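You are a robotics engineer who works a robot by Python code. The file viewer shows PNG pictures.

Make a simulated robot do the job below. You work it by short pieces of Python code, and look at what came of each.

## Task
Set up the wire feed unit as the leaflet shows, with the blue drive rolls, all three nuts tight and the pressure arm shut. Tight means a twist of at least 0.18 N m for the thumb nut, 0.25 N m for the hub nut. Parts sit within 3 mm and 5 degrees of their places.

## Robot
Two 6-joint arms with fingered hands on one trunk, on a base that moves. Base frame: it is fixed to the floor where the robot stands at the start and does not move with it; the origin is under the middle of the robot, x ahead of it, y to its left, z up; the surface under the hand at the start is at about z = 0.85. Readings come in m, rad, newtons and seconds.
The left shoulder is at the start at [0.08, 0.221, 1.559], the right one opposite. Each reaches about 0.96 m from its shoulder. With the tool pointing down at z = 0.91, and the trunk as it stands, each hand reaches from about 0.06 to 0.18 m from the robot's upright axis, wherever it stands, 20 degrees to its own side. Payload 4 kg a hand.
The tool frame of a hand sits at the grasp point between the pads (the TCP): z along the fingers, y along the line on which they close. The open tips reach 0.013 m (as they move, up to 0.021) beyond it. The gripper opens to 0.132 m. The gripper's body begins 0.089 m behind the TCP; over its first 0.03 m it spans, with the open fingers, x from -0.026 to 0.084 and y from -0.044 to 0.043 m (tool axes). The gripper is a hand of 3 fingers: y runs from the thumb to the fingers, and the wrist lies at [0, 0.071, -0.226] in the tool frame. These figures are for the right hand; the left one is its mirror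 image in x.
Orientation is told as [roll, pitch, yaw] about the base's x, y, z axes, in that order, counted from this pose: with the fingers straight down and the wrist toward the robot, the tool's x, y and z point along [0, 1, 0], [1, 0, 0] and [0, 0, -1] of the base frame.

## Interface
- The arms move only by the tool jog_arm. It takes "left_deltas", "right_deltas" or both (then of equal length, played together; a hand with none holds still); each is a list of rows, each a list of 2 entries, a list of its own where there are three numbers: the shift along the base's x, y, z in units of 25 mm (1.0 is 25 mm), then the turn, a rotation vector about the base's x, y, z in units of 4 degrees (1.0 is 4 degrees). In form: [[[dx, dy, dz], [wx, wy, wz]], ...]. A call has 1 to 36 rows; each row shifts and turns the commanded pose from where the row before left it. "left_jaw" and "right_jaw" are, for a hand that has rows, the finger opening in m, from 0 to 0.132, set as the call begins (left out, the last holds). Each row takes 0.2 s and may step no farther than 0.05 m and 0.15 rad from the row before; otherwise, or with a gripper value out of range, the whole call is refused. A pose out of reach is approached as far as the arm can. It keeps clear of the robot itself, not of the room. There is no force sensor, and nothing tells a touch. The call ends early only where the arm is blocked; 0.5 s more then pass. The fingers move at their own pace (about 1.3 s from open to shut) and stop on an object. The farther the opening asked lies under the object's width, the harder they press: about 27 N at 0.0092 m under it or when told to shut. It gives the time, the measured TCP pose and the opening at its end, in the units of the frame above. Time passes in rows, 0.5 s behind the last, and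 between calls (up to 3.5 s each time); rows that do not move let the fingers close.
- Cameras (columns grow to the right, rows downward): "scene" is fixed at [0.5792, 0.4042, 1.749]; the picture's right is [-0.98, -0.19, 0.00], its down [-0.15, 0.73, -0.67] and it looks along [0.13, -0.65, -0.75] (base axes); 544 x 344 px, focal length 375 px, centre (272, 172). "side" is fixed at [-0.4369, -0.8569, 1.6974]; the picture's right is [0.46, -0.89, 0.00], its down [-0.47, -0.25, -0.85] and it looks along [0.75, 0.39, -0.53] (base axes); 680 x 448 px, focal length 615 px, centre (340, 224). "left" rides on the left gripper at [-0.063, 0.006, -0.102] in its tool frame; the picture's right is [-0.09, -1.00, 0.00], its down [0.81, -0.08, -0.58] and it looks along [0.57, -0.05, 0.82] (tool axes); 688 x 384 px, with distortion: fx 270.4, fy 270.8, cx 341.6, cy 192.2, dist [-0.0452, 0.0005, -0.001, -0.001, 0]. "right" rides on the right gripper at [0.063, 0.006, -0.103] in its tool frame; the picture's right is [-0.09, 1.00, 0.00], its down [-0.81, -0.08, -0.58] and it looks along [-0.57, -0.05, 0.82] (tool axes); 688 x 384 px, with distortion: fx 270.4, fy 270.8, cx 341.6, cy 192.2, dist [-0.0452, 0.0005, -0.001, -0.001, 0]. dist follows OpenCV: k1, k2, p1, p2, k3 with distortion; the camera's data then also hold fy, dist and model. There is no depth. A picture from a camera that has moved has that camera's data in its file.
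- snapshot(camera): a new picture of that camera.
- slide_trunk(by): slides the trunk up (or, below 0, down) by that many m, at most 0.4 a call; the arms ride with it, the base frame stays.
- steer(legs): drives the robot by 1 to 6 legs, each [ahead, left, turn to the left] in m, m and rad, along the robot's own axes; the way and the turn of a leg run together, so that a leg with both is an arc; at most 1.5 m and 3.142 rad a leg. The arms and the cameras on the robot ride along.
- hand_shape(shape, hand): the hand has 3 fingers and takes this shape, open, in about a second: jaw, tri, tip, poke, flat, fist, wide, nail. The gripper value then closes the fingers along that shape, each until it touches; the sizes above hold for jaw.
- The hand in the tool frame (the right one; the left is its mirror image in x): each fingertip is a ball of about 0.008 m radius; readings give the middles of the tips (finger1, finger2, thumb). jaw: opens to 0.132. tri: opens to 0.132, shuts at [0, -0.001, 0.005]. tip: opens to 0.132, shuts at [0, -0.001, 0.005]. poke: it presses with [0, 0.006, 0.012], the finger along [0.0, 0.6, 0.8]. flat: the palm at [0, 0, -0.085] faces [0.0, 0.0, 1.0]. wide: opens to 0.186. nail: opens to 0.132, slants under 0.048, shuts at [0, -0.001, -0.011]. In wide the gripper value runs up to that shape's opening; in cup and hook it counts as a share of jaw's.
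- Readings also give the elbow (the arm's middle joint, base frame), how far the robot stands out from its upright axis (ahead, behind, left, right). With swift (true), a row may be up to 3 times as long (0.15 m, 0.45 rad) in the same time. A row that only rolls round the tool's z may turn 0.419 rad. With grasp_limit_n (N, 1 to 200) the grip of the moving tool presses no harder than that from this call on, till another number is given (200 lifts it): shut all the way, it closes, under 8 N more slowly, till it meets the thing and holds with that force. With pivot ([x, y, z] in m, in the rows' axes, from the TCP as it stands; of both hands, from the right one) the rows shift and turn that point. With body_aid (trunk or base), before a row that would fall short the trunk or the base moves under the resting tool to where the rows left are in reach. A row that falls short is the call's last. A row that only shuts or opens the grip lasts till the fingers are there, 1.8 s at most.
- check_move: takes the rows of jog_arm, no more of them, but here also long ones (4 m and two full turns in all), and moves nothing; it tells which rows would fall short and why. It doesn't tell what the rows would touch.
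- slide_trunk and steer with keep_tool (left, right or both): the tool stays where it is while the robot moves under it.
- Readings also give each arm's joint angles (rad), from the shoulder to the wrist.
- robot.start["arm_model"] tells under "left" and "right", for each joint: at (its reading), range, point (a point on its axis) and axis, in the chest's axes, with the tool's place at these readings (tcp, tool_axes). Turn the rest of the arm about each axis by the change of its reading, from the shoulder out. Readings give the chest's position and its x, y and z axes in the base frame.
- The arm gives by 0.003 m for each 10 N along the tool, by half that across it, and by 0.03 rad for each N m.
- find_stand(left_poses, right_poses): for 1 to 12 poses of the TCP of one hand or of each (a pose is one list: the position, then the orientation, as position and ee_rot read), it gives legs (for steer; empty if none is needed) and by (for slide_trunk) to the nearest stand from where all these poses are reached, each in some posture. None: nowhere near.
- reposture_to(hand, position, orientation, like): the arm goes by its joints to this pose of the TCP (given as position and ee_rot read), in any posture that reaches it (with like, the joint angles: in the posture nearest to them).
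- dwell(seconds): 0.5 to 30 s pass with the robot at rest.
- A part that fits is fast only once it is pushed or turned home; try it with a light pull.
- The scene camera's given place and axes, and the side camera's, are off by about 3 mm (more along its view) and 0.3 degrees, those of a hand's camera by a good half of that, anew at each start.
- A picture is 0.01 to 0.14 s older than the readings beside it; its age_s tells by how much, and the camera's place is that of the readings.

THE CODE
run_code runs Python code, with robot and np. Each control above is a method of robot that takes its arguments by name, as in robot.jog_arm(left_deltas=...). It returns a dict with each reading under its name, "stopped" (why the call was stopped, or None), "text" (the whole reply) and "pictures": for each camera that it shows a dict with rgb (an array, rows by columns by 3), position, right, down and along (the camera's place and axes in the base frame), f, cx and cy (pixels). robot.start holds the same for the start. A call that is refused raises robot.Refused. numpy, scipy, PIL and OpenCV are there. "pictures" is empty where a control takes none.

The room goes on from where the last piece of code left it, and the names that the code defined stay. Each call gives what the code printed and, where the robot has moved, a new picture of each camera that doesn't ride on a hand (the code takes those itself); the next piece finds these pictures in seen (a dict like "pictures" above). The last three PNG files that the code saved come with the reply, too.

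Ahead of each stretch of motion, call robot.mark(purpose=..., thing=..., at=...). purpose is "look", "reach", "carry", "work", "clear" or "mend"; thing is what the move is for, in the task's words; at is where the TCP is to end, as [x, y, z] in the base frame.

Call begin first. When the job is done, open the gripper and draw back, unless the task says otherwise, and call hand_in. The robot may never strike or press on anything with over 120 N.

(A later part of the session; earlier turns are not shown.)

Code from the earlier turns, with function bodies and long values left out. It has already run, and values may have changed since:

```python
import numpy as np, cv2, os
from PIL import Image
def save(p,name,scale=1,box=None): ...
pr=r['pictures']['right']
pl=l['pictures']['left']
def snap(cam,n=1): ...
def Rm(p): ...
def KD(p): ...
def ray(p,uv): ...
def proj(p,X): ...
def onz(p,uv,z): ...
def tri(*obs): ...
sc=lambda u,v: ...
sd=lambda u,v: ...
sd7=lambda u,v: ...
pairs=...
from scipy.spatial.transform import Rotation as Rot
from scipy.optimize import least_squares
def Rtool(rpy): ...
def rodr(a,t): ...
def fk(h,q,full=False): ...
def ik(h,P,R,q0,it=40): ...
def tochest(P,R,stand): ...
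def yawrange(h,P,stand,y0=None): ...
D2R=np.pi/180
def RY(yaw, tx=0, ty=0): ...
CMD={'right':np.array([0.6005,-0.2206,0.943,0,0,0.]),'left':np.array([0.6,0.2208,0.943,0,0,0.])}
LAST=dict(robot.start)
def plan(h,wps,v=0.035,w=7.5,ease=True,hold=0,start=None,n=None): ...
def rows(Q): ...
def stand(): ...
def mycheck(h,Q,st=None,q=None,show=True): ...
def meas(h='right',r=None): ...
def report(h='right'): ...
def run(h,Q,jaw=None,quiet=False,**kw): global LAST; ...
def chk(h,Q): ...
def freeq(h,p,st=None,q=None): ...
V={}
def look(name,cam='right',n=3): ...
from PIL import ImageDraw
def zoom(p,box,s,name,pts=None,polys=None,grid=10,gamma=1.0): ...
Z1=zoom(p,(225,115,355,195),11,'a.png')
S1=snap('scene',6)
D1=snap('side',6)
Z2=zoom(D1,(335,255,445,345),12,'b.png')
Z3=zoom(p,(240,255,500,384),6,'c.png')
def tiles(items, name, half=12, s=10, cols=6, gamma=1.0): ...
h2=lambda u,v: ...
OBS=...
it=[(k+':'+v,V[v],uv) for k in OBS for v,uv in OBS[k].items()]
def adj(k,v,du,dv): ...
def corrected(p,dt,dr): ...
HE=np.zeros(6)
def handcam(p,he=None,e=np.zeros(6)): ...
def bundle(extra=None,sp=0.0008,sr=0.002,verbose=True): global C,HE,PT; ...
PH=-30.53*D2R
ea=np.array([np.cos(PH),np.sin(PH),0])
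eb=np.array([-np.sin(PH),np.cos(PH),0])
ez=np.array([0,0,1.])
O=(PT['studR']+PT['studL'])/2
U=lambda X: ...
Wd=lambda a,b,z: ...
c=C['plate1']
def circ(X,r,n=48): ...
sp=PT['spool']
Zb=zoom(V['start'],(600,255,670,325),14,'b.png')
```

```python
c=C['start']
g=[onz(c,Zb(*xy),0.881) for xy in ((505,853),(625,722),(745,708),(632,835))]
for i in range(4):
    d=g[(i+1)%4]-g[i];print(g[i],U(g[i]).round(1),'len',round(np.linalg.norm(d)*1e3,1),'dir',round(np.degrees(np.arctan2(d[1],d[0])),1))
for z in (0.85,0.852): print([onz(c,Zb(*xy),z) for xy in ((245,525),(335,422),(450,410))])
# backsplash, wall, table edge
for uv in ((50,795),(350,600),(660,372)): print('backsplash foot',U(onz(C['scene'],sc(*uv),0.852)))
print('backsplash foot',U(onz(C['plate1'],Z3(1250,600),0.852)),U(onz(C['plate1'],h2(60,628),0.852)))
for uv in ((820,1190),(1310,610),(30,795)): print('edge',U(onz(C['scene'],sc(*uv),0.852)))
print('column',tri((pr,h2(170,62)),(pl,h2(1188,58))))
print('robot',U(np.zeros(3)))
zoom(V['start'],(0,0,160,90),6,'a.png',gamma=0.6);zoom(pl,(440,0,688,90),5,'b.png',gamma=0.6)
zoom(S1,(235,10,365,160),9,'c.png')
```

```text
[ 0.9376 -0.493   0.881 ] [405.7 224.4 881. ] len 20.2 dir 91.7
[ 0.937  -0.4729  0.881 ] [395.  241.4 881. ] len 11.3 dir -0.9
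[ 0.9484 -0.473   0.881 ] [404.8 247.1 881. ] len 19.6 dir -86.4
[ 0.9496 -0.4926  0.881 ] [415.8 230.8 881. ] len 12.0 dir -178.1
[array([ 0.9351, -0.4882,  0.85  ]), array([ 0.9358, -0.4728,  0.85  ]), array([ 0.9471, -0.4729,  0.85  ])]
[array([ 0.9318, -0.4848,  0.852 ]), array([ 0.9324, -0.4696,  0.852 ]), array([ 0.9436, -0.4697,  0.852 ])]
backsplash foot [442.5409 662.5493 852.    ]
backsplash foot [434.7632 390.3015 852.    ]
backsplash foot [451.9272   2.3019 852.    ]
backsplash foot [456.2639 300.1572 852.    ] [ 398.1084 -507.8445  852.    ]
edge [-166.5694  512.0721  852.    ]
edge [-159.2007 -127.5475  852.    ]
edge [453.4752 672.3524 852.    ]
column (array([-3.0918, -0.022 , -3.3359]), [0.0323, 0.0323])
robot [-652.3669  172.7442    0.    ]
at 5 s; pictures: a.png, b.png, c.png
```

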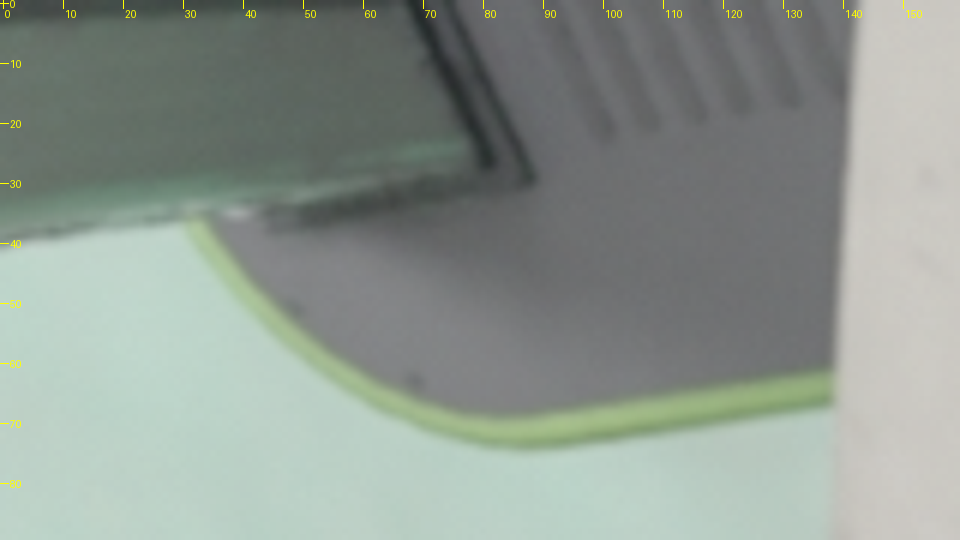

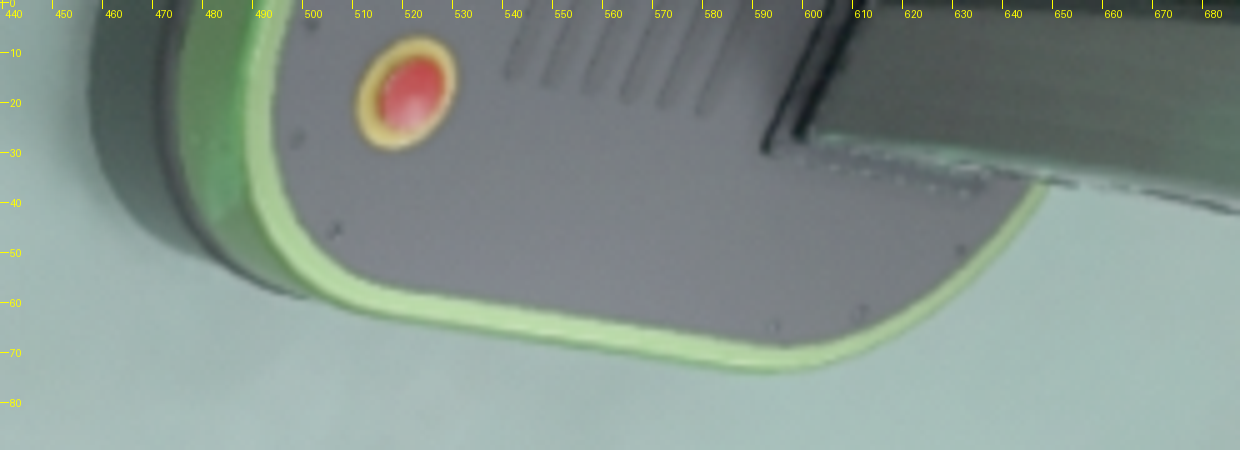

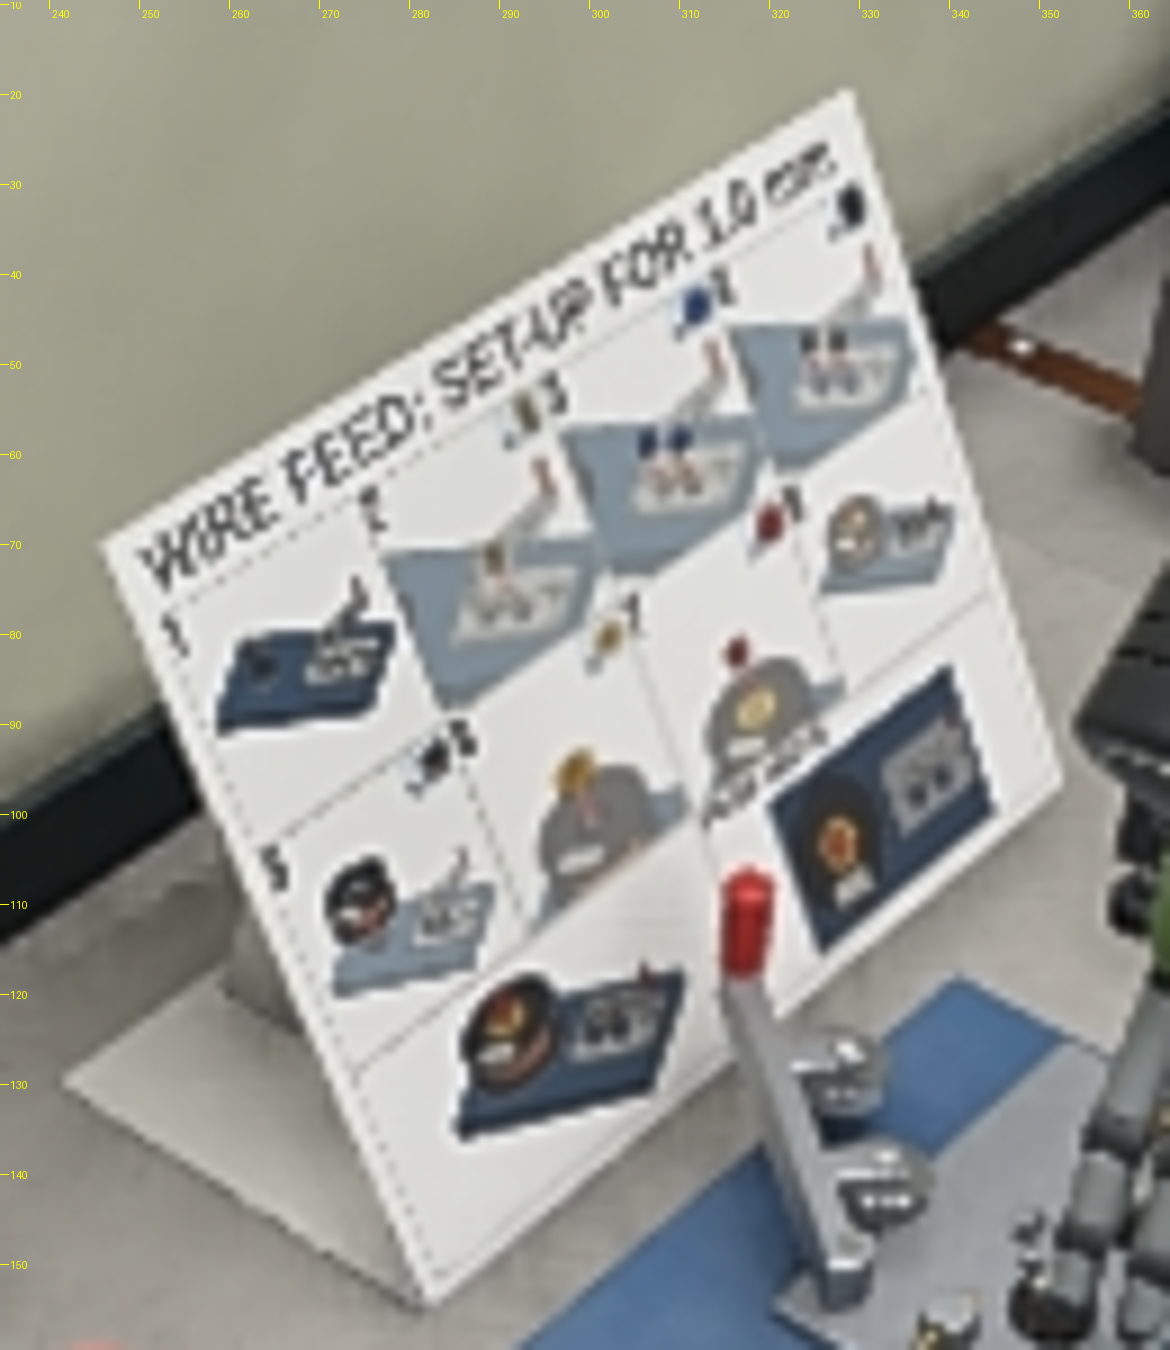

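```python
for z in (0.25,0.33): print('column',onz(pr,(80,27),z),onz(pl,(600,27),z),onz(pr,(85,72),z))
def mkstand(sx,sy,hd,zc):
    b=np.array([sx,sy,0])-rodr([0,0,1],hd*D2R)@np.array([0.0805,-0.2208,0]);return (b[0],b[1],hd*D2R,zc)
def yaws(P,st,rng=range(-200,201,10)):
    ok=[]
    for yaw in rng:
        Pc,Rc=tochest(P,RY(yaw),st);dirn=np.arctan2(Pc[1]+0.22,Pc[0]-0.074);rel=yaw*D2R-st[2]-dirn
        if abs(rel)>np.pi: continue
        q,e=ik('right',Pc,Rc,[-dirn,.4,0,1.2,0,-1.5,-rel*0.95])
        if e<5e-4 and -1.98<q[5]<-0.1 and q[3]>0.25 and abs(q[0])<1.84: ok.append(yaw)
    s=[];
    for y in ok:
        if s and s[-1][1]==y-10: s[-1][1]=y
        else: s.append([y,y])
    return s
T={'guide':[0.943,-0.483,0.879],'pocket':Wd(20,0,917),'blue1':[1.04,-0.253,0.867],'blue2':[0.699,-0.001,0.867],'nut1':[0.891,-0.43,0.867],'nut2':[0.463,-0.73,0.867],
'studL':Wd(0,30,925),'studR':Wd(0,-30,925),'hub':[0.599,-0.305,0.97],'hubnut':[0.816,-0.37,0.87],'yellow':[0.66,-0.124,0.867],'spool':[0.83,-0.13,0.905]}
for zc in (1.32,1.45,1.58):
    st=mkstand(0.345,-0.15,20,zc);print(np.round(st,3))
    for k,P in T.items(): print('  ',k,yaws(np.array(P),st))
st=mkstand(0.345,-0.15,20,1.32);Rz=rodr([0,0,1],st[2])
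print('left fingers',U(np.array([st[0],st[1],0])+Rz@np.array([0.73,0.17,0.9])),'base corner',np.array([st[0],st[1],0])+Rz@np.array([0.29,0,0]))
```

```text
column [-0.0798 -0.1245  0.25  ] [-0.0735  0.1208  0.25  ] [-0.1332 -0.2321  0.25  ]
column [-0.0107 -0.1279  0.33  ] [-0.0051  0.1245  0.33  ] [-0.0587 -0.2246  0.33  ]
[0.194 0.03  0.349 1.32 ]
   guide [[-200, -120], [70, 140]]
   pocket [[-200, -180], [50, 100]]
   blue1 [[-180, -120], [100, 160]]
   blue2 [[-140, -80], [130, 190]]
   nut1 [[-200, -100], [40, 140]]
   nut2 [[-200, -190], [-160, -160], [0, 90]]
   studL [[-200, -190], [60, 100]]
   studR [[-200, -190], [50, 90]]
   hub [[-170, -170]]
   hubnut [[-190, -120], [70, 140]]
   yellow [[-160, -100], [110, 170]]
   spool [[-160, -100], [110, 170]]
[0.194 0.03  0.349 1.45 ]
   guide [[-200, -170], [110, 140]]
   pocket [[-200, -160], [20, 100]]
   blue1 []
   blue2 [[-150, -60], [100, 190]]
   nut1 [[-200, -120], [60, 140]]
   nut2 [[-200, -190], [-160, -150], [-10, 90]]
   studL [[-200, -160], [30, 100]]
   studR [[-200, -160], [20, 100]]
   hub [[-200, -140], [70, 140]]
   hubnut [[-190, -80], [30, 140]]
   yellow [[-170, -80], [90, 170]]
   spool [[-170, -70], [80, 170]]
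[0.194 0.03  0.349 1.58 ]
   guide []
   pocket [[-200, -120], [-10, 100]]
   blue1 []
   blue2 [[-150, 190]]
   nut1 []
   nut2 [[80, 90]]
   studL [[-200, -130], [0, 110]]
   studR [[-200, -130], [-10, 100]]
   hub [[-200, -110], [40, 140]]
   hubnut [[-200, -110], [60, 150]]
   yellow [[-170, -30], [40, 180]]
   spool [[-170, 170]]
left fingers [-167.8088  968.6039  900.    ] base corner [0.4663 0.1291 0.    ]
at 5 s; pictures: none, as the robot has not moved
```

```python
print('neighbour edge',[U(onz(pl,h2(*uv),0.852)).round(0) for uv in ((497,128),(400,330),(455,78))],U(onz(C['side'],(112,124),0.852)).round(0))
def virt(Q,st):
    s0=stand();out=[]
    for p in Q:
        Pc,_=tochest(p[:3],np.eye(3),st)
        P=rodr([0,0,1],s0[2])@(Pc+np.array([0.0063,0,0]))+np.array([s0[0],s0[1],s0[3]])
        out.append(np.r_[P,p[3]-(st[2]-s0[2])/D2R,p[4:]])
    return np.array(out)
def vcheck(poses,st):
    Q=np.vstack([CMD['right'],virt([np.array(list(p)+[0]*(6-len(p))) for p in poses],st)])
    print(robot.check_move(right_deltas=rows(Q))['text'].split('\n')[0])
st=mkstand(0.34,-0.15,28,1.43);print(np.round(st,3))
vcheck([[0.7,-0.3,1.0,90],[0.55,-0.4,0.98,60],[*Wd(20,0,917),59.5],[*Wd(0,-30,905),59.5],[*Wd(0,30,905),59.5],[0.6,-0.2,1.0,100],[0.699,-0.001,0.867,140]],st)
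st=mkstand(0.34,-0.15,28,1.33)
vcheck([[0.7,-0.3,1.0,110],[0.943,-0.483,0.879,91.5],[0.943,-0.483,0.95,91.5],[0.7,-0.3,1.0,90],[0.55,-0.4,0.98,70],[*Wd(20,0,917),59.5],[*Wd(0,-30,905),59.5]],st)
st=mkstand(0.34,-0.15,28,1.58)
vcheck([[0.55,-0.4,1.0,80],[*Wd(0,-30,925),95],[*Wd(0,-30,925),-5],[*Wd(0,30,925),0],[*Wd(0,30,925),100],[0.599,-0.305,0.97,135],[0.599,-0.305,0.97,40]],st)
st=mkstand(0.34,-0.15,28,1.54)
vcheck([[0.5,-0.5,1.0,70],[0.463,-0.73,0.867,55],[0.463,-0.73,0.95,55]],st)
```

```text
neighbour edge [array([-179.,  679.,  852.]), array([-179.,  773.,  852.]), array([-161.,  673.,  852.])] [-203. 1316.  852.]
[0.165 0.007 0.489 1.43 ]
every row is in reach
right hand would fall short: row 4, 5, 6 (row 4: joint 5 at its end (1 is at the shoulder); short by 0.073 m and 0.0 rad; another posture of the arm reaches the last pose; with body_aid the robot looks for a place from which the rows are in reach)
every row is in reach
every row is in reach
at 5 s; pictures: scene, side
```

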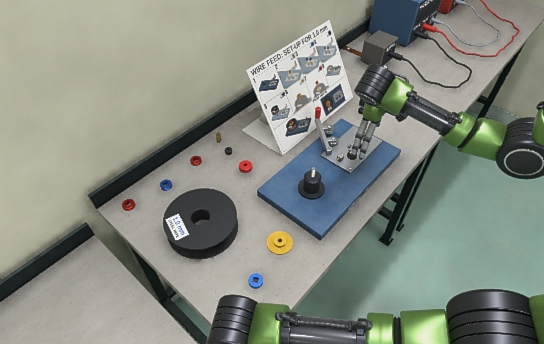

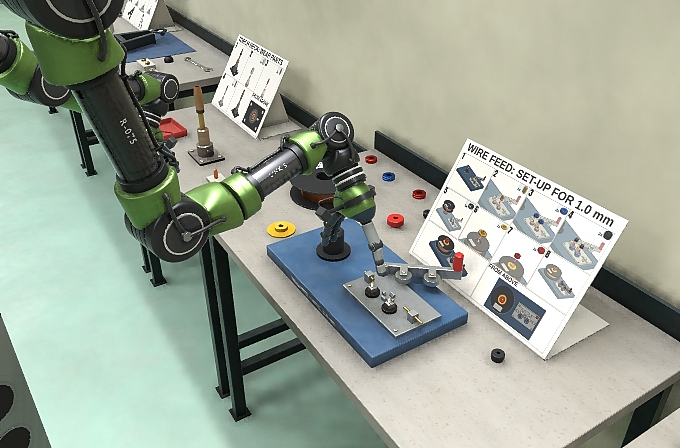

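```python
def rebase(r,old):
    # carry the commanded poses along with a move of the base or trunk
    global LAST
    LAST=r
    for h in CMD:
        P=np.array(r[h+'_position']);e=r[h+'_ee_rot']
        Rn=Rtool(e);x=Rn[:,1];CMD[h][:3]=P
        y=np.degrees(np.arctan2(x[1],x[0]));CMD[h][3]+=((y-CMD[h][3]+180)%360)-180
robot.mark(purpose='reach',thing='brass wire guide',at=[0.786,-0.162,1.0])
old=LAST
r=robot.steer(legs=[[0.176,-0.047,0.489]]);print(r['text'])
rebase(r,old);print(CMD)
p=look('standA');save(p,'a.png',2)
```

```text
time_s: 7.4
left_position: [0.6096, 0.4719, 0.9422]
left_ee_rot: [0.002, 0.0, 0.487]
left_opening: 0.132
left_shape: jaw
left_fingertips: [[-0.0123, 0.0745, 0.0045], [0.0123, 0.0742, 0.0047], [0.0002, -0.075, 0.0042]]
left_joint angles: [0.0, 0.679, 0.0, 0.646, 0.0, -2.019, 0.0]
left_elbow: [0.3881, 0.3564, 1.2874]
right_position: [0.7863, -0.1651, 1.0033]
right_ee_rot: [0.001, -0.002, 1.705]
right_opening: 0.1319
right_shape: jaw
right_fingertips: [[0.0123, 0.0743, 0.0051], [-0.0122, 0.0739, 0.0046], [0.0004, -0.075, 0.0036]]
right_joint angles: [0.332, 0.115, 0.0, 1.681, -0.71, -1.754, -1.702]
right_elbow: [0.4338, -0.1473, 1.1893]
trunk travel left (down, up): [-0.811, 0.029]
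robot x, y, heading: [0.1849, -0.0012, 0.487]
stands out: [0.725, 0.29, 0.292, 0.509]
chest position: [0.1869, -0.0021, 1.5579]
chest axes: [[0.8841, 0.4673, -0.0022], [-0.4673, 0.8841, 0.0003], [0.0021, 0.0007, 1.0]]
{'right': array([ 0.7863, -0.1651,  1.0033, 97.6893,  0.    ,  0.    ]), 'left': array([ 0.6096,  0.4719,  0.9422, 27.903 ,  0.    ,  0.    ])}
at 7 s; pictures: scene, side, a.png
```

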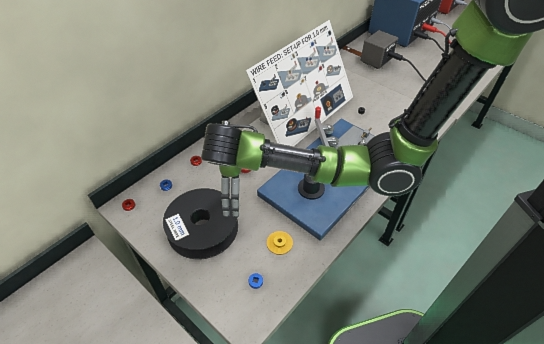

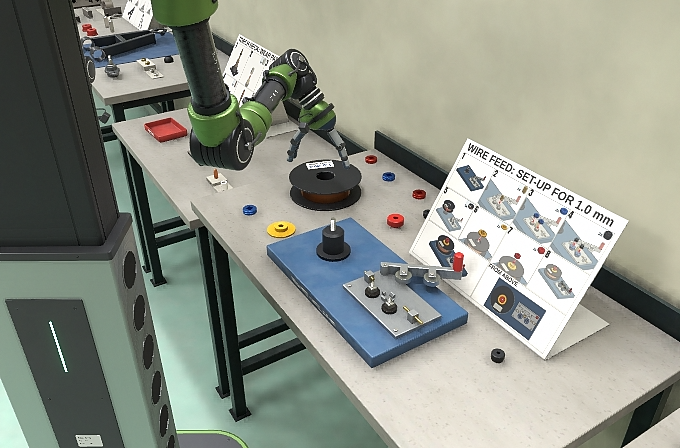

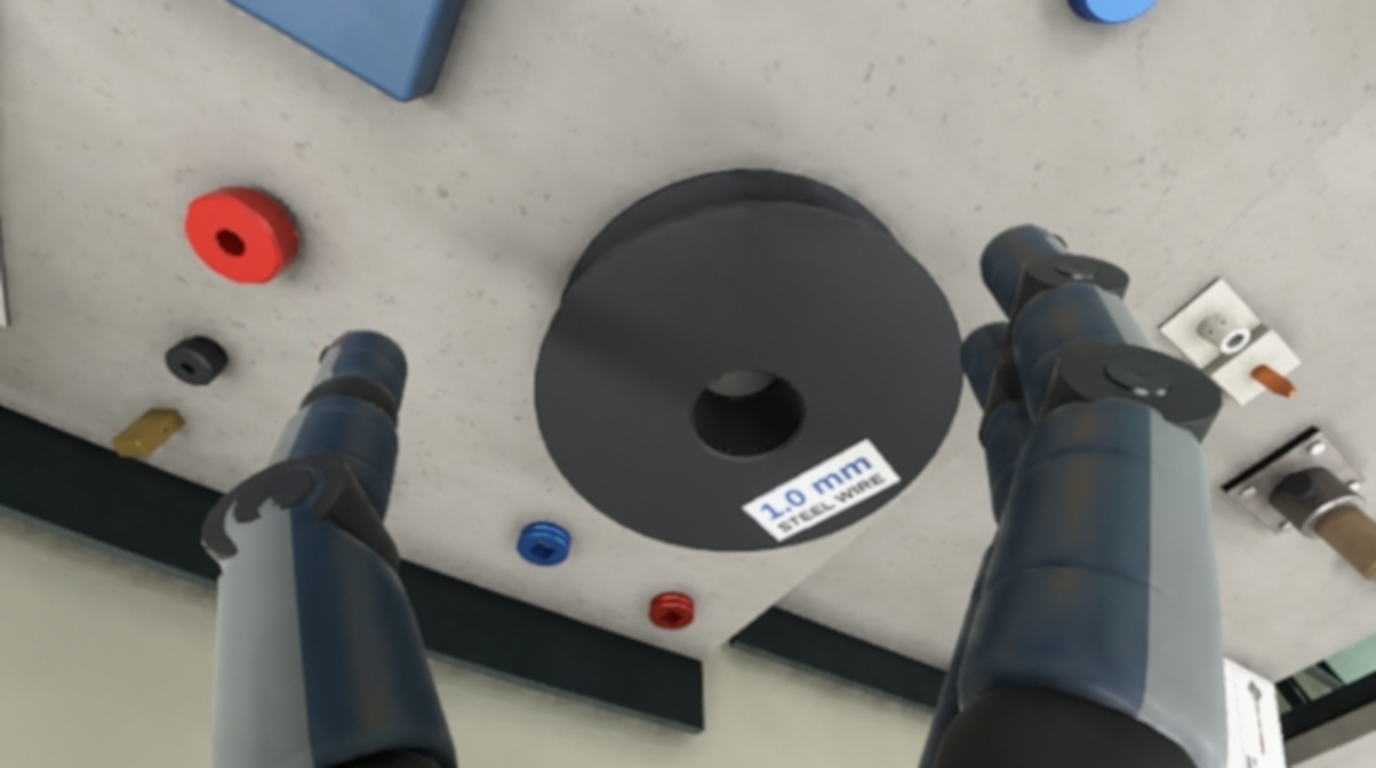

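```python
OBS['hubnut']['standA']=h2(231,243);OBS['nut1']['standA']=h2(188,369);OBS['spool']['standA']=h2(748,414);OBS['blue1']['standA']=h2(543,551);OBS['red1']['standA']=h2(672,617);OBS['guideTop']['standA']=h2(131,446);OBS['corner2']['standA']=h2(406,101)
OBS['lfBL']['standA']=h2(8,326)
tiles([(k,V['standA'],OBS[k]['standA']) for k in OBS if 'standA' in OBS[k]],'a.png',half=16,s=10,cols=4,gamma=0.7)
Q=plan('right',[[0.88,-0.33,1.09,95],[0.935,-0.475,1.105,91.5]])
print(mycheck('right',Q,show=False));print(robot.check_move(right_deltas=rows(Q))['text'])
```

```text
(np.float64(2.255206847933555e-05), array([ 0.8927,  0.737 ,  0.    ,  1.0114, -0.6319, -1.4424, -2.0201]))
every row is in reach
right fingertips at the last pose, as now bent (base frame): [[0.922, -0.4, 1.099], [0.946, -0.4, 1.099], [0.938, -0.549, 1.1]]
at 7 s; pictures: scene, side, a.png
```

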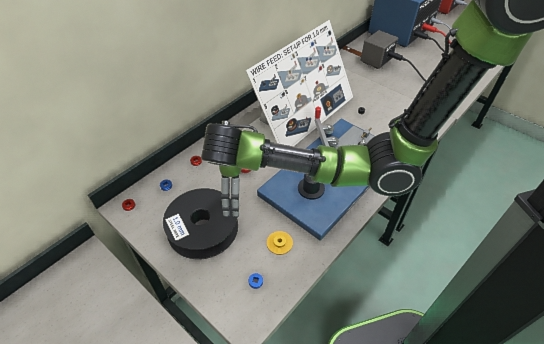

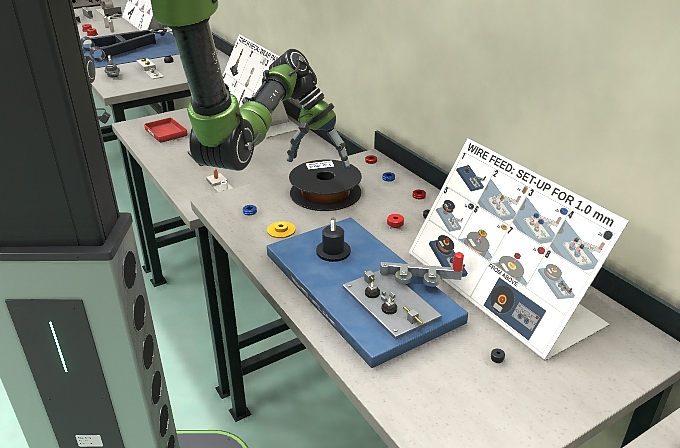

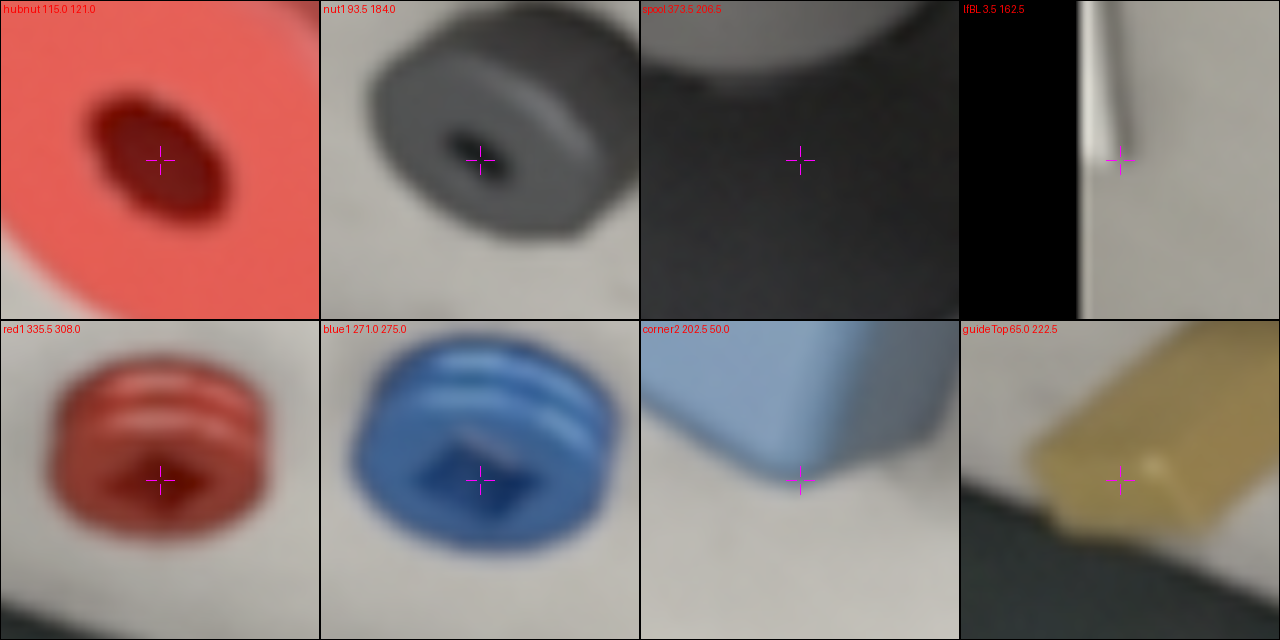

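```python
adj('hubnut','standA',-.3,0);adj('nut1','standA',-.1,-.2);adj('blue1','standA',0,-.4);adj('guideTop','standA',0,.8);adj('corner2','standA',-.5,.7);adj('lfBL','standA',0,.5)
robot.mark(purpose='reach',thing='brass wire guide',at=[0.943,-0.483,0.879])
run('right',Q,jaw=0.05)
p=look('guide0')
before=meas()[0];z0=LAST['chest position'][2]
r=robot.slide_trunk(by=-0.16);print(r['text']);LAST=r
for h in CMD: CMD[h][2]-=0.16
report()
p=look('guide1');save(V['guide0'],'a.png',2);save(p,'b.png',2)
```

```text
t 10.3 stopped None | cmd [ 0.935 -0.475  1.105 91.5    0.     0.   ] 
  err mm [ 1.1 -0.4  0.2] deg [0.11 0.   0.  ] open 0.0485 chest [0.189, -0.0013, 1.5588] 
  q [0.89, 0.737, 0.0, 1.021, -0.627, -1.449, -2.021] tips [[0.0122, 0.0327, 0.0053], [-0.012, 0.0333, 0.005], [0.0004, -0.0338, 0.0057]]
time_s: 13.0
left_position: [0.6101, 0.4709, 0.7827]
left_ee_rot: [0.002, 0.001, 0.487]
left_opening: 0.132
left_shape: jaw
left_fingertips: [[-0.0123, 0.0745, 0.0045], [0.0123, 0.0742, 0.0047], [0.0002, -0.075, 0.0042]]
left_joint angles: [0.0, 0.679, 0.0, 0.644, 0.0, -2.019, 0.0]
left_elbow: [0.3872, 0.3542, 1.1298]
right_position: [0.9352, -0.4737, 0.9455]
right_ee_rot: [-0.002, -0.002, 1.597]
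right_opening: 0.0485
right_shape: jaw
right_fingertips: [[0.0122, 0.0327, 0.0053], [-0.012, 0.0333, 0.005], [0.0004, -0.0338, 0.0057]]
right_joint angles: [0.888, 0.735, 0.0, 1.025, -0.627, -1.449, -2.021]
right_elbow: [0.6118, -0.2695, 1.1466]
trunk travel left (down, up): [-0.651, 0.189]
robot x, y, heading: [0.1848, -0.0012, 0.487]
stands out: [0.725, 0.29, 0.291, 0.837]
chest position: [0.1876, -0.0024, 1.3986]
chest axes: [[0.8841, 0.4673, -0.0028], [-0.4673, 0.8841, 0.0013], [0.0031, 0.0001, 1.0]]
t 13.0 stopped None | cmd [ 0.935 -0.475  0.945 91.5    0.     0.   ] 
  err mm [0.2 1.3 0.5] deg [ 0.12 -0.11  0.  ] open 0.0485 chest [0.1876, -0.0024, 1.3986] 
  q [0.888, 0.735, 0.0, 1.025, -0.627, -1.449, -2.021] tips [[0.0122, 0.0327, 0.0053], [-0.012, 0.0333, 0.005], [0.0004, -0.0338, 0.0057]]
at 13 s; pictures: scene, side, a.png, b.png
```

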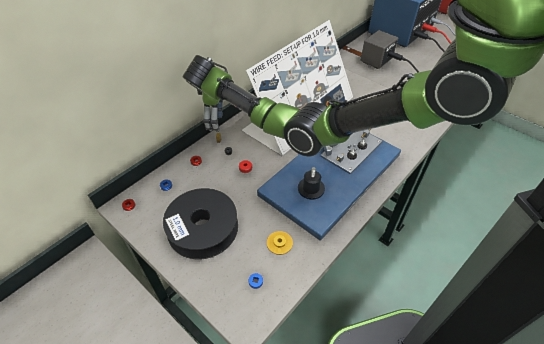

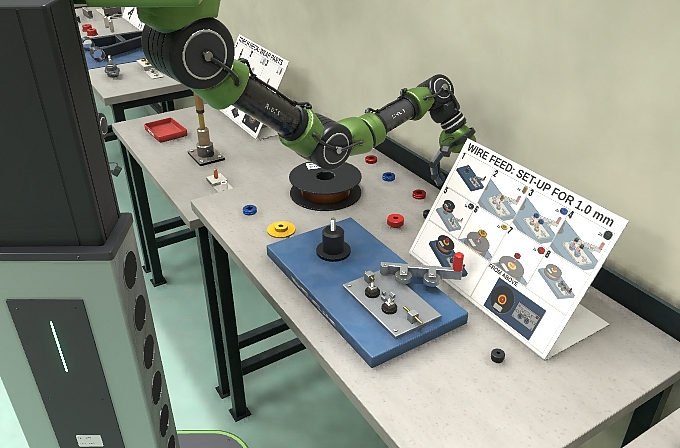

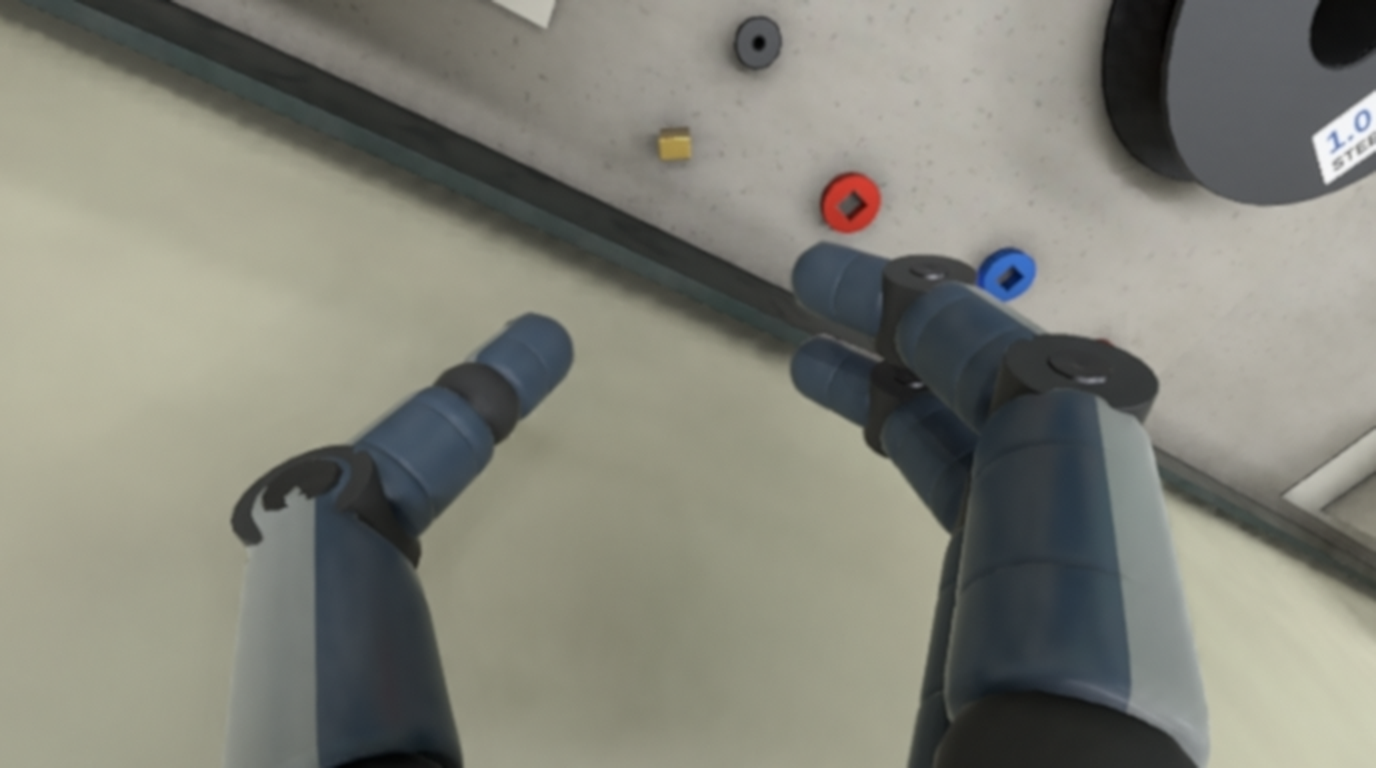

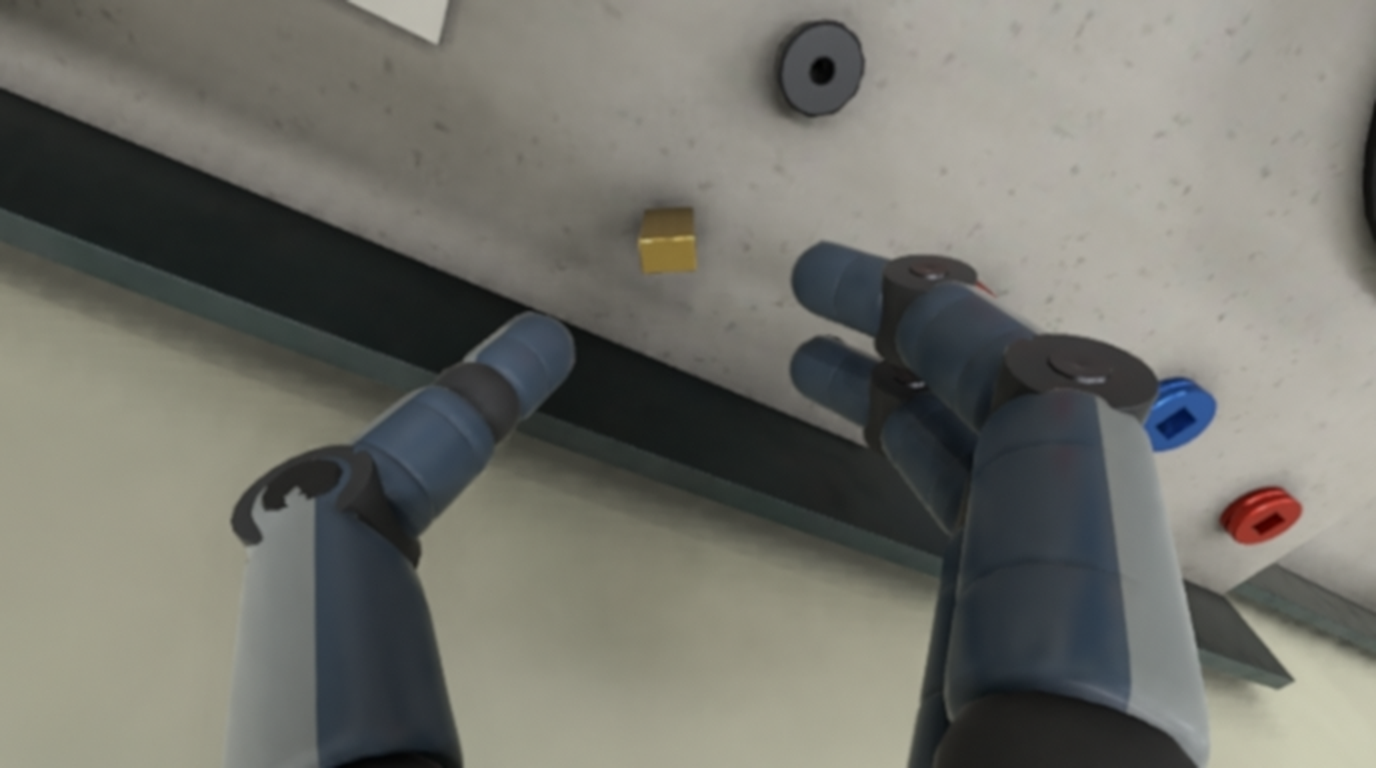

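```python
def toolcam(p,he=None):
    c=handcam(p,he);P,R=p['tcp'];q=dict(c)
    q['position']=R.T@(c['position']-P)
    for k in ('right','down','along'): q[k]=R.T@c[k]
    return q
def sphere(c,X,r,n=40):
    d=np.array(X)-c['position'];L=np.linalg.norm(d);d=d/L;u=np.cross(d,[0.3,0.2,1]);u/=np.linalg.norm(u);v=np.cross(d,u);t=np.linspace(0,2*np.pi,n+1)
    return proj(c,X-d*r*r/L+r*np.sqrt(1-(r/L)**2)*(np.outer(np.cos(t),u)+np.outer(np.sin(t),v)))
for k in ('plate1','standA','guide0','guide1'):
    t=toolcam(V[k],np.zeros(6));print(k,t['position'],t['along'],t['right'])
p=V['guide1'];t=toolcam(p);t0=toolcam(p,np.zeros(6))
zoom(p,(225,95,465,225),6,'a.png',polys=[sphere(t,x,0.008) for x in p['tips'][:1]]+[sphere(t0,p['tips'][0],0.008)]+[sphere(t,x,0.008) for x in p['tips'][1:]],gamma=0.8)
Zg=zoom(p,(310,95,360,145),20,'b.png')
def onx(t,uv,x):
    o,d=ray(t,uv);return o+d*(x-o[0])/d[0]
print('thumb distal joint',onx(t,h2(478,400),0.0),'mid joint',onx(t,h2(305,482),0.011),'finger distal',onx(t,h2(928,272),0.021),'mid',onx(t,h2(1080,368),0.023))
t=toolcam(V['plate1']);print('open: finger distal',onx(t,h2(1075,272),0.021),'mid',onx(t,h2(1138,376),0.023),'thumb mid',onx(t,h2(280,490),0.011))
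```

```text
plate1 [ 0.0646  0.0062 -0.1025] [-0.5715 -0.054   0.8189] [-0.0941  0.9956 -0.0002]
standA [ 0.0618  0.0058 -0.1018] [-0.5728 -0.0543  0.8178] [-0.092   0.9957  0.0018]
guide0 [ 0.0625  0.0065 -0.1023] [-0.5728 -0.0533  0.8179] [-0.0922  0.9957  0.0002]
guide1 [ 0.062   0.005  -0.1014] [-0.5722 -0.0545  0.8183] [-0.0915  0.9958  0.0024]
thumb distal joint [ 0.     -0.0423 -0.015 ] mid joint [ 0.011  -0.0538 -0.0479] finger distal [ 0.021   0.0415 -0.0183] mid [ 0.023   0.0467 -0.0509]
open: finger distal [ 0.021   0.0685 -0.0186] mid [ 0.023   0.0563 -0.0512] thumb mid [ 0.011  -0.0593 -0.0472]
at 13 s; pictures: a.png, b.png
```

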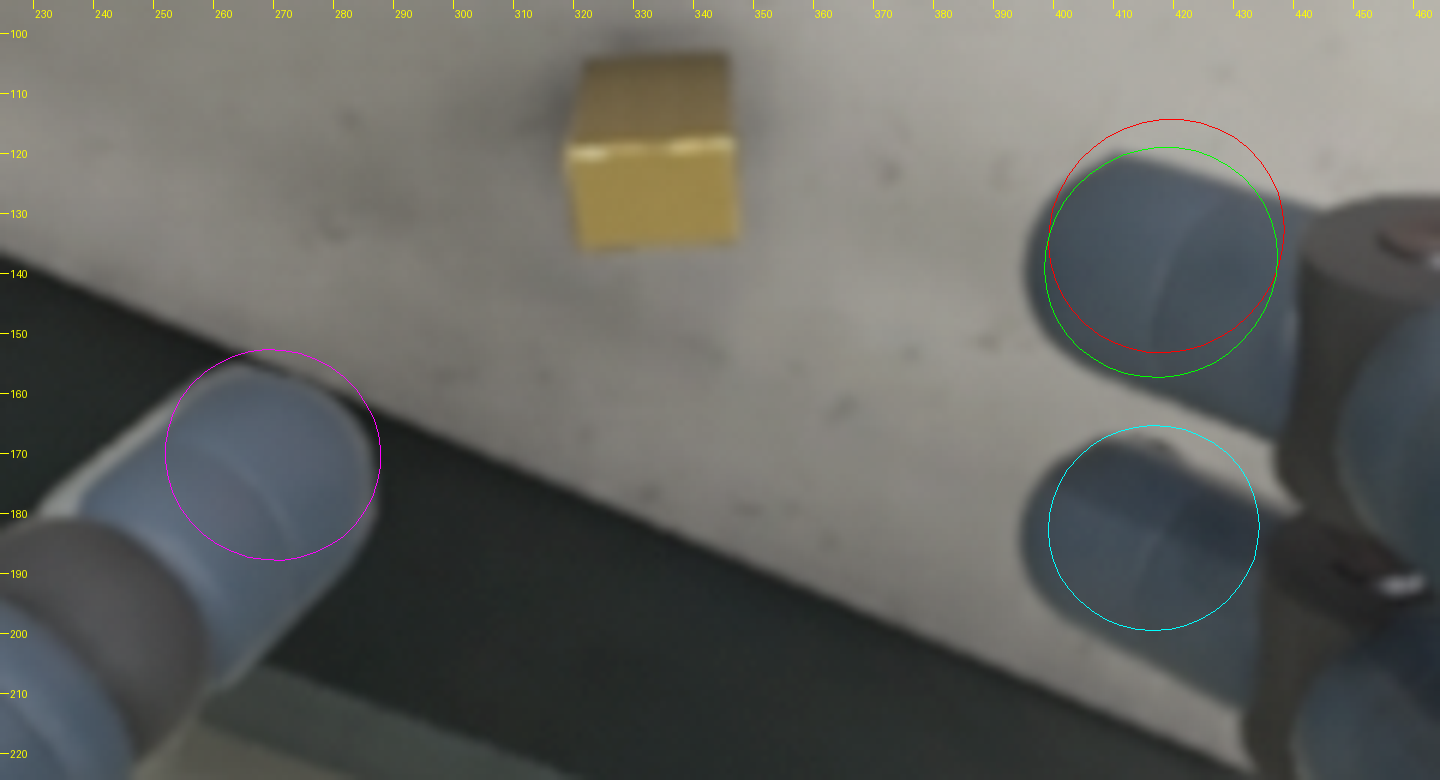

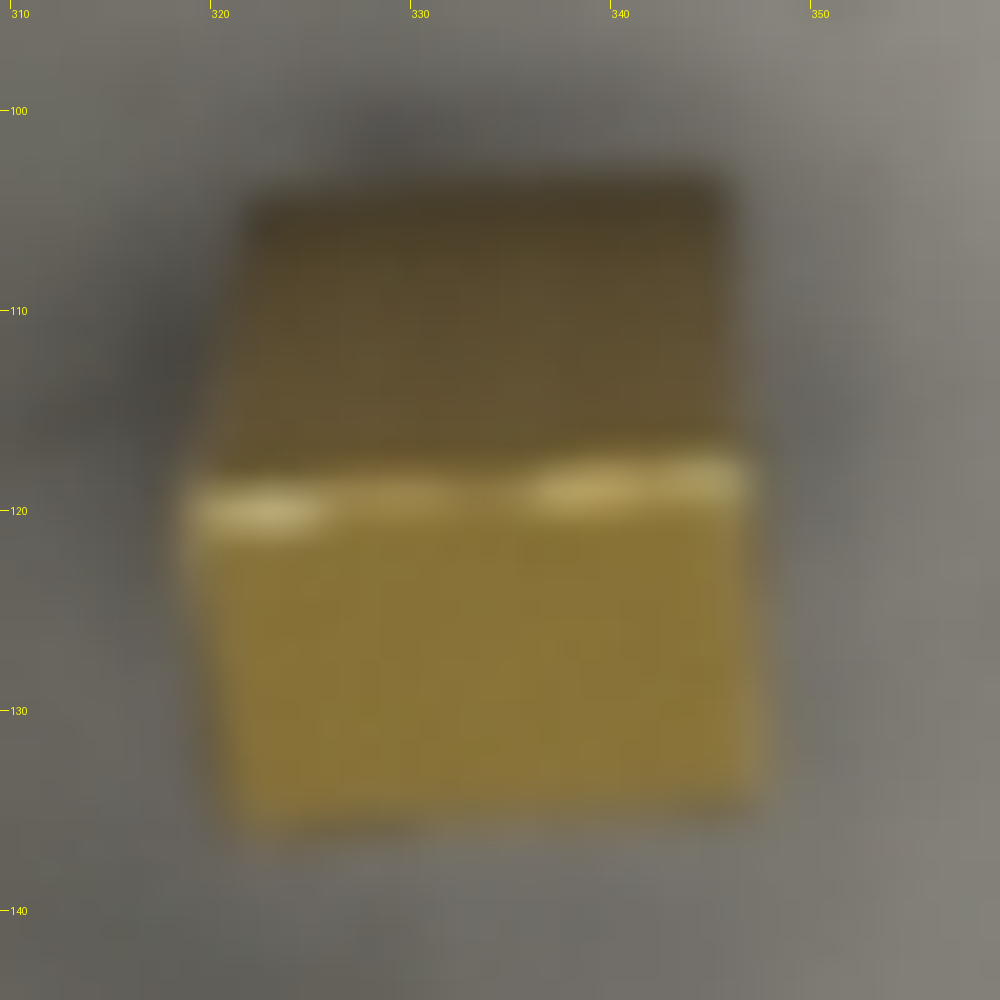

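```python
al=np.array([-0.5723,-0.054,0.8182]);al/=np.linalg.norm(al);ri=np.array([-0.0925,0.9957,0.001]);ri-=al*(ri@al);ri/=np.linalg.norm(ri)
MR=np.array([ri,np.cross(al,ri),al]);MP=np.array([0.063,0.006,-0.1025])
def tcp_from_cam(p):
    R=Rm(p).T@MR;u,s,vt=np.linalg.svd(R);R=u@vt
    return np.array(p['position'])-R@MP,R
WCAM=0.5
def tcp_prior(p):
    P1,R1=p['tcp'];P2,R2=tcp_from_cam(p)
    return P1+(P2-P1)*WCAM,Rot.from_rotvec(WCAM*Rot.from_matrix(R2@R1.T).as_rotvec()).as_matrix()@R1
def mount(p,he=None):
    he=HE if he is None else he;q=dict(p);q['position']=MP+he[:3];q['right'],q['down'],q['along']=MR@Rot.from_rotvec(he[3:]).as_matrix().T;return q
def handcam(p,he=None,e=np.zeros(6)):
    if 'prior' not in p: p['prior']=tcp_prior(p)
    P,R=p['prior'];P=P+e[:3];R=Rot.from_rotvec(e[3:]).as_matrix()@R;m=mount(p,he);q=dict(p)
    q['position']=P+R@m['position'];q['pose']=(P,R)
    for k in ('right','down','along'): q[k]=R@m[k]
    return q
toolcam=mount
def tipres(X,c,he):
    m=mount(V['guide1'],he);tp=V['guide1']['tips']+np.array([[0,-.0008,0],[0,-.0008,0],[0,.0008,0]])
    return ((proj(m,tp)-np.array([[414.5,139],[412,184],[269.5,174]]))/1.5).ravel()
OBS['nut1']['guide1']=h2(822,70);OBS['nut1']['guide0']=h2(759,43);OBS['guideTop']['guide1']=Zg(472,655);OBS['guideTop']['guide0']=h2(675,149)
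OBS['blue1']['guide0']=h2(1010,278);OBS['blue1']['guide1']=h2(1176,423);OBS['red1']['guide1']=h2(1269,522);OBS['red2']['guide0']=h2(852,206)
OBS['foot']={'guide0':h2(547,28),'guide1':h2(438,44),'scene':(241.5,130)}
tiles([(k+':'+v,V[v],OBS[k][v]) for k in OBS for v in OBS[k] if v in('guide0','guide1')],'a.png',half=16,s=9,cols=5,gamma=0.7)
bundle(tipres)
def srcs():
    for v in C:
        if 'pose' in C[v]:
            P,R=C[v]['pose'];f=lambda a:(((a[0]-P)*1e3).round(1),(Rot.from_matrix(a[1]@R.T).as_rotvec()/D2R).round(2))
            print(v,'tcp',*f(V[v]['tcp']),'cam',*f(tcp_from_cam(V[v])),*(('cmd',)+f((V[v]['cmd'][:3],RY(*V[v]['cmd'][3:]))) if 'cmd' in V[v] else ()))
srcs()
```

```text
HE mm [-1.55  0.39  1.16] deg [-0.07  0.1   0.24] sd [0.61 0.44 0.98] [0.09 0.11 0.1 ] cost 901.4
guide0 [-0.3 -0.  -0.1] [-0.    0.02  0.01]
guide1 [-0.3 -0.1 -0.1] [ 0.01  0.01 -0.05]
plate1 [ 0.2 -0.3 -0.4] [-0.06 -0.05  0.1 ]
scene [-2.6  3.6 -2. ] [0.13 0.17 0.07]
side [ 1.1 -2.4  2.5] [ 0.01  0.17 -0.16]
standA [-0.2  1.5  1. ] [ 0.02  0.07 -0.07]
start [ 0.8 -0.7 -0.3] [ 0.02 -0.04 -0.09]
boltR [ 0.4077 -0.5426  0.8908] [0.9 1.  1.4] {'plate1': 0.1, 'side': 0.1}
boltL [ 0.4914 -0.4011  0.8903] [0.8 0.8 1.2] {'plate1': 0.2, 'side': 0.1, 'start': 0.3, 'scene': 0.2}
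plFL [ 0.4896 -0.3858  0.8872] [0.8 0.8 1.2] {'plate1': 0.2, 'side': 0.1, 'start': 0.1, 'scene': 0.5}
plFR [ 0.3939 -0.549   0.8874] [0.9 1.1 1.4] {'plate1': 0.0, 'side': 0.0}
baFL [ 0.5527 -0.1507  0.8759] [1.  1.2 1.5] {'plate1': 0.3, 'side': 0.9, 'scene': 0.5}
knob [ 0.6181 -0.5943  0.9526] [1.2 1.  1.4] {'plate1': 0.2, 'side': 0.3, 'scene': 0.4}
pivot [ 0.563  -0.4502  0.916 ] [0.8 0.8 1.2] {'plate1': 0.4, 'side': 0.7, 'start': 0.3}
pinA [ 0.5556 -0.4968  0.9169] [0.8 0.8 1.3] {'plate1': 0.1, 'side': 0.3, 'start': 0.1}
pinB [ 0.576  -0.5532  0.9174] [1.3 1.  1.6] {'plate1': 0.3, 'side': 0.6}
studR [ 0.4596 -0.5065  0.919 ] [0.9 1.  1.5] {'plate1': 0.1, 'side': 0.3}
studL [ 0.4899 -0.4548  0.9183] [0.8 0.8 1.2] {'plate1': 0.4, 'side': 0.5, 'start': 0.3}
hub [ 0.6003 -0.3051  0.9701] [0.7 1.1 1.2] {'side': 0.3, 'start': 0.1, 'scene': 0.4}
hubnut [ 0.8164 -0.3702  0.8711] [0.8 0.7 1.3] {'plate1': 0.2, 'side': 0.2, 'scene': 0.3, 'standA': 0.1}
nut1 [ 0.8904 -0.4302  0.8667] [0.8 0.7 1.3] {'plate1': 0.1, 'start': 0.9, 'scene': 0.9, 'standA': 0.4, 'guide1': 0.2, 'guide0': 0.2}
nut2 [ 0.4639 -0.7311  0.866 ] [1.1 1.3 1.5] {'plate1': 0.2, 'side': 0.3}
yellow [ 0.66   -0.1238  0.8638] [1.  1.  1.5] {'plate1': 0.1, 'side': 0.2, 'scene': 0.0}
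spool [ 0.8824 -0.1294  0.9023] [1.1 0.9 1.6] {'plate1': 0.6, 'scene': 0.0, 'standA': 0.4}
lfBL [ 0.7205 -0.4511  0.846 ] [1.4 1.  1.4] {'plate1': 0.7, 'start': 7.4, 'side': 1.5, 'scene': 3.0, 'standA': 161.4}
lfTL [ 0.84   -0.5249  1.1156] [1.5 1.2 1.5] {'scene': 0.1, 'side': 0.1}
lfTR [ 0.6295 -0.8883  1.1155] [1.9 1.5 1.8] {'scene': 0.4, 'side': 0.2}
red1 [ 1.1199 -0.1606  0.8608] [1.3 1.  1.6] {'scene': 0.1, 'side': 0.1, 'standA': 0.2, 'guide1': 0.1}
blue1 [ 1.0411 -0.2533  0.8608] [1.  0.9 1.5] {'scene': 0.1, 'side': 0.0, 'standA': 0.2, 'guide0': 0.0, 'guide1': 0.1}
red2 [ 0.9842 -0.37    0.861 ] [1.1 0.9 1.8] {'scene': 0.2, 'side': 0.1, 'guide0': 0.0}
blue2 [ 0.6992 -0.0013  0.8614] [1.3 1.2 1.9] {'scene': 0.0, 'side': 0.0}
corner2 [ 0.7561 -0.2713  0.8765] [0.8 0.9 1.6] {'scene': 0.4, 'side': 0.2, 'standA': 0.0}
corner3 [ 0.3334 -0.5276  0.8772] [1.4 1.3 1.7] {'scene': 0.2, 'side': 0.1}
guideTop [ 0.9386 -0.4796  0.8801] [0.9 0.7 1.4] {'plate1': 0.3, 'start': 0.5, 'scene': 0.5, 'standA': 0.7, 'guide1': 0.1, 'guide0': 0.2}
foot [ 0.8756 -0.5463  0.8506] [0.9 1.2 2.7] {'guide0': 0.2, 'guide1': 0.1, 'scene': 0.1}
guide0 tcp [-0.  -0.3  0.2] [-0.02 -0.   -0.02] cam [0.6 0.3 0. ] [ 0.03 -0.04 -0.01] cmd [-1.1  0.1 -0. ] [-0.13 -0.   -0.02]
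guide1 tcp [-0.2  0.6  0.6] [ 0.03 -0.02  0.02] cam [ 0.8 -0.4 -0.5] [-0.04 -0.01  0.07] cmd [-0.4 -0.7  0.1] [-0.08  0.1   0.01]
plate1 tcp [ 0.5 -0.   0.4] [ 0.02  0.03 -0.05] cam [-1.   0.7  0.4] [ 0.1   0.06 -0.14] cmd [ 0.8  0.3 -1.7] [-0.   -0.2   0.11]
standA tcp [-0.4 -1.5 -0.7] [ 0.   -0.05  0.05] cam [ 0.9 -1.6 -1.3] [-0.04 -0.09  0.09] cmd [-0.4 -1.5 -0.7] [-0.1  -0.12  0.05]
start tcp [-0.4  0.9  0.7] [-0.    0.09  0.05] cam [-1.1  0.5 -0.2] [-0.05 -0.    0.13]
at 13 s; pictures: a.png
```

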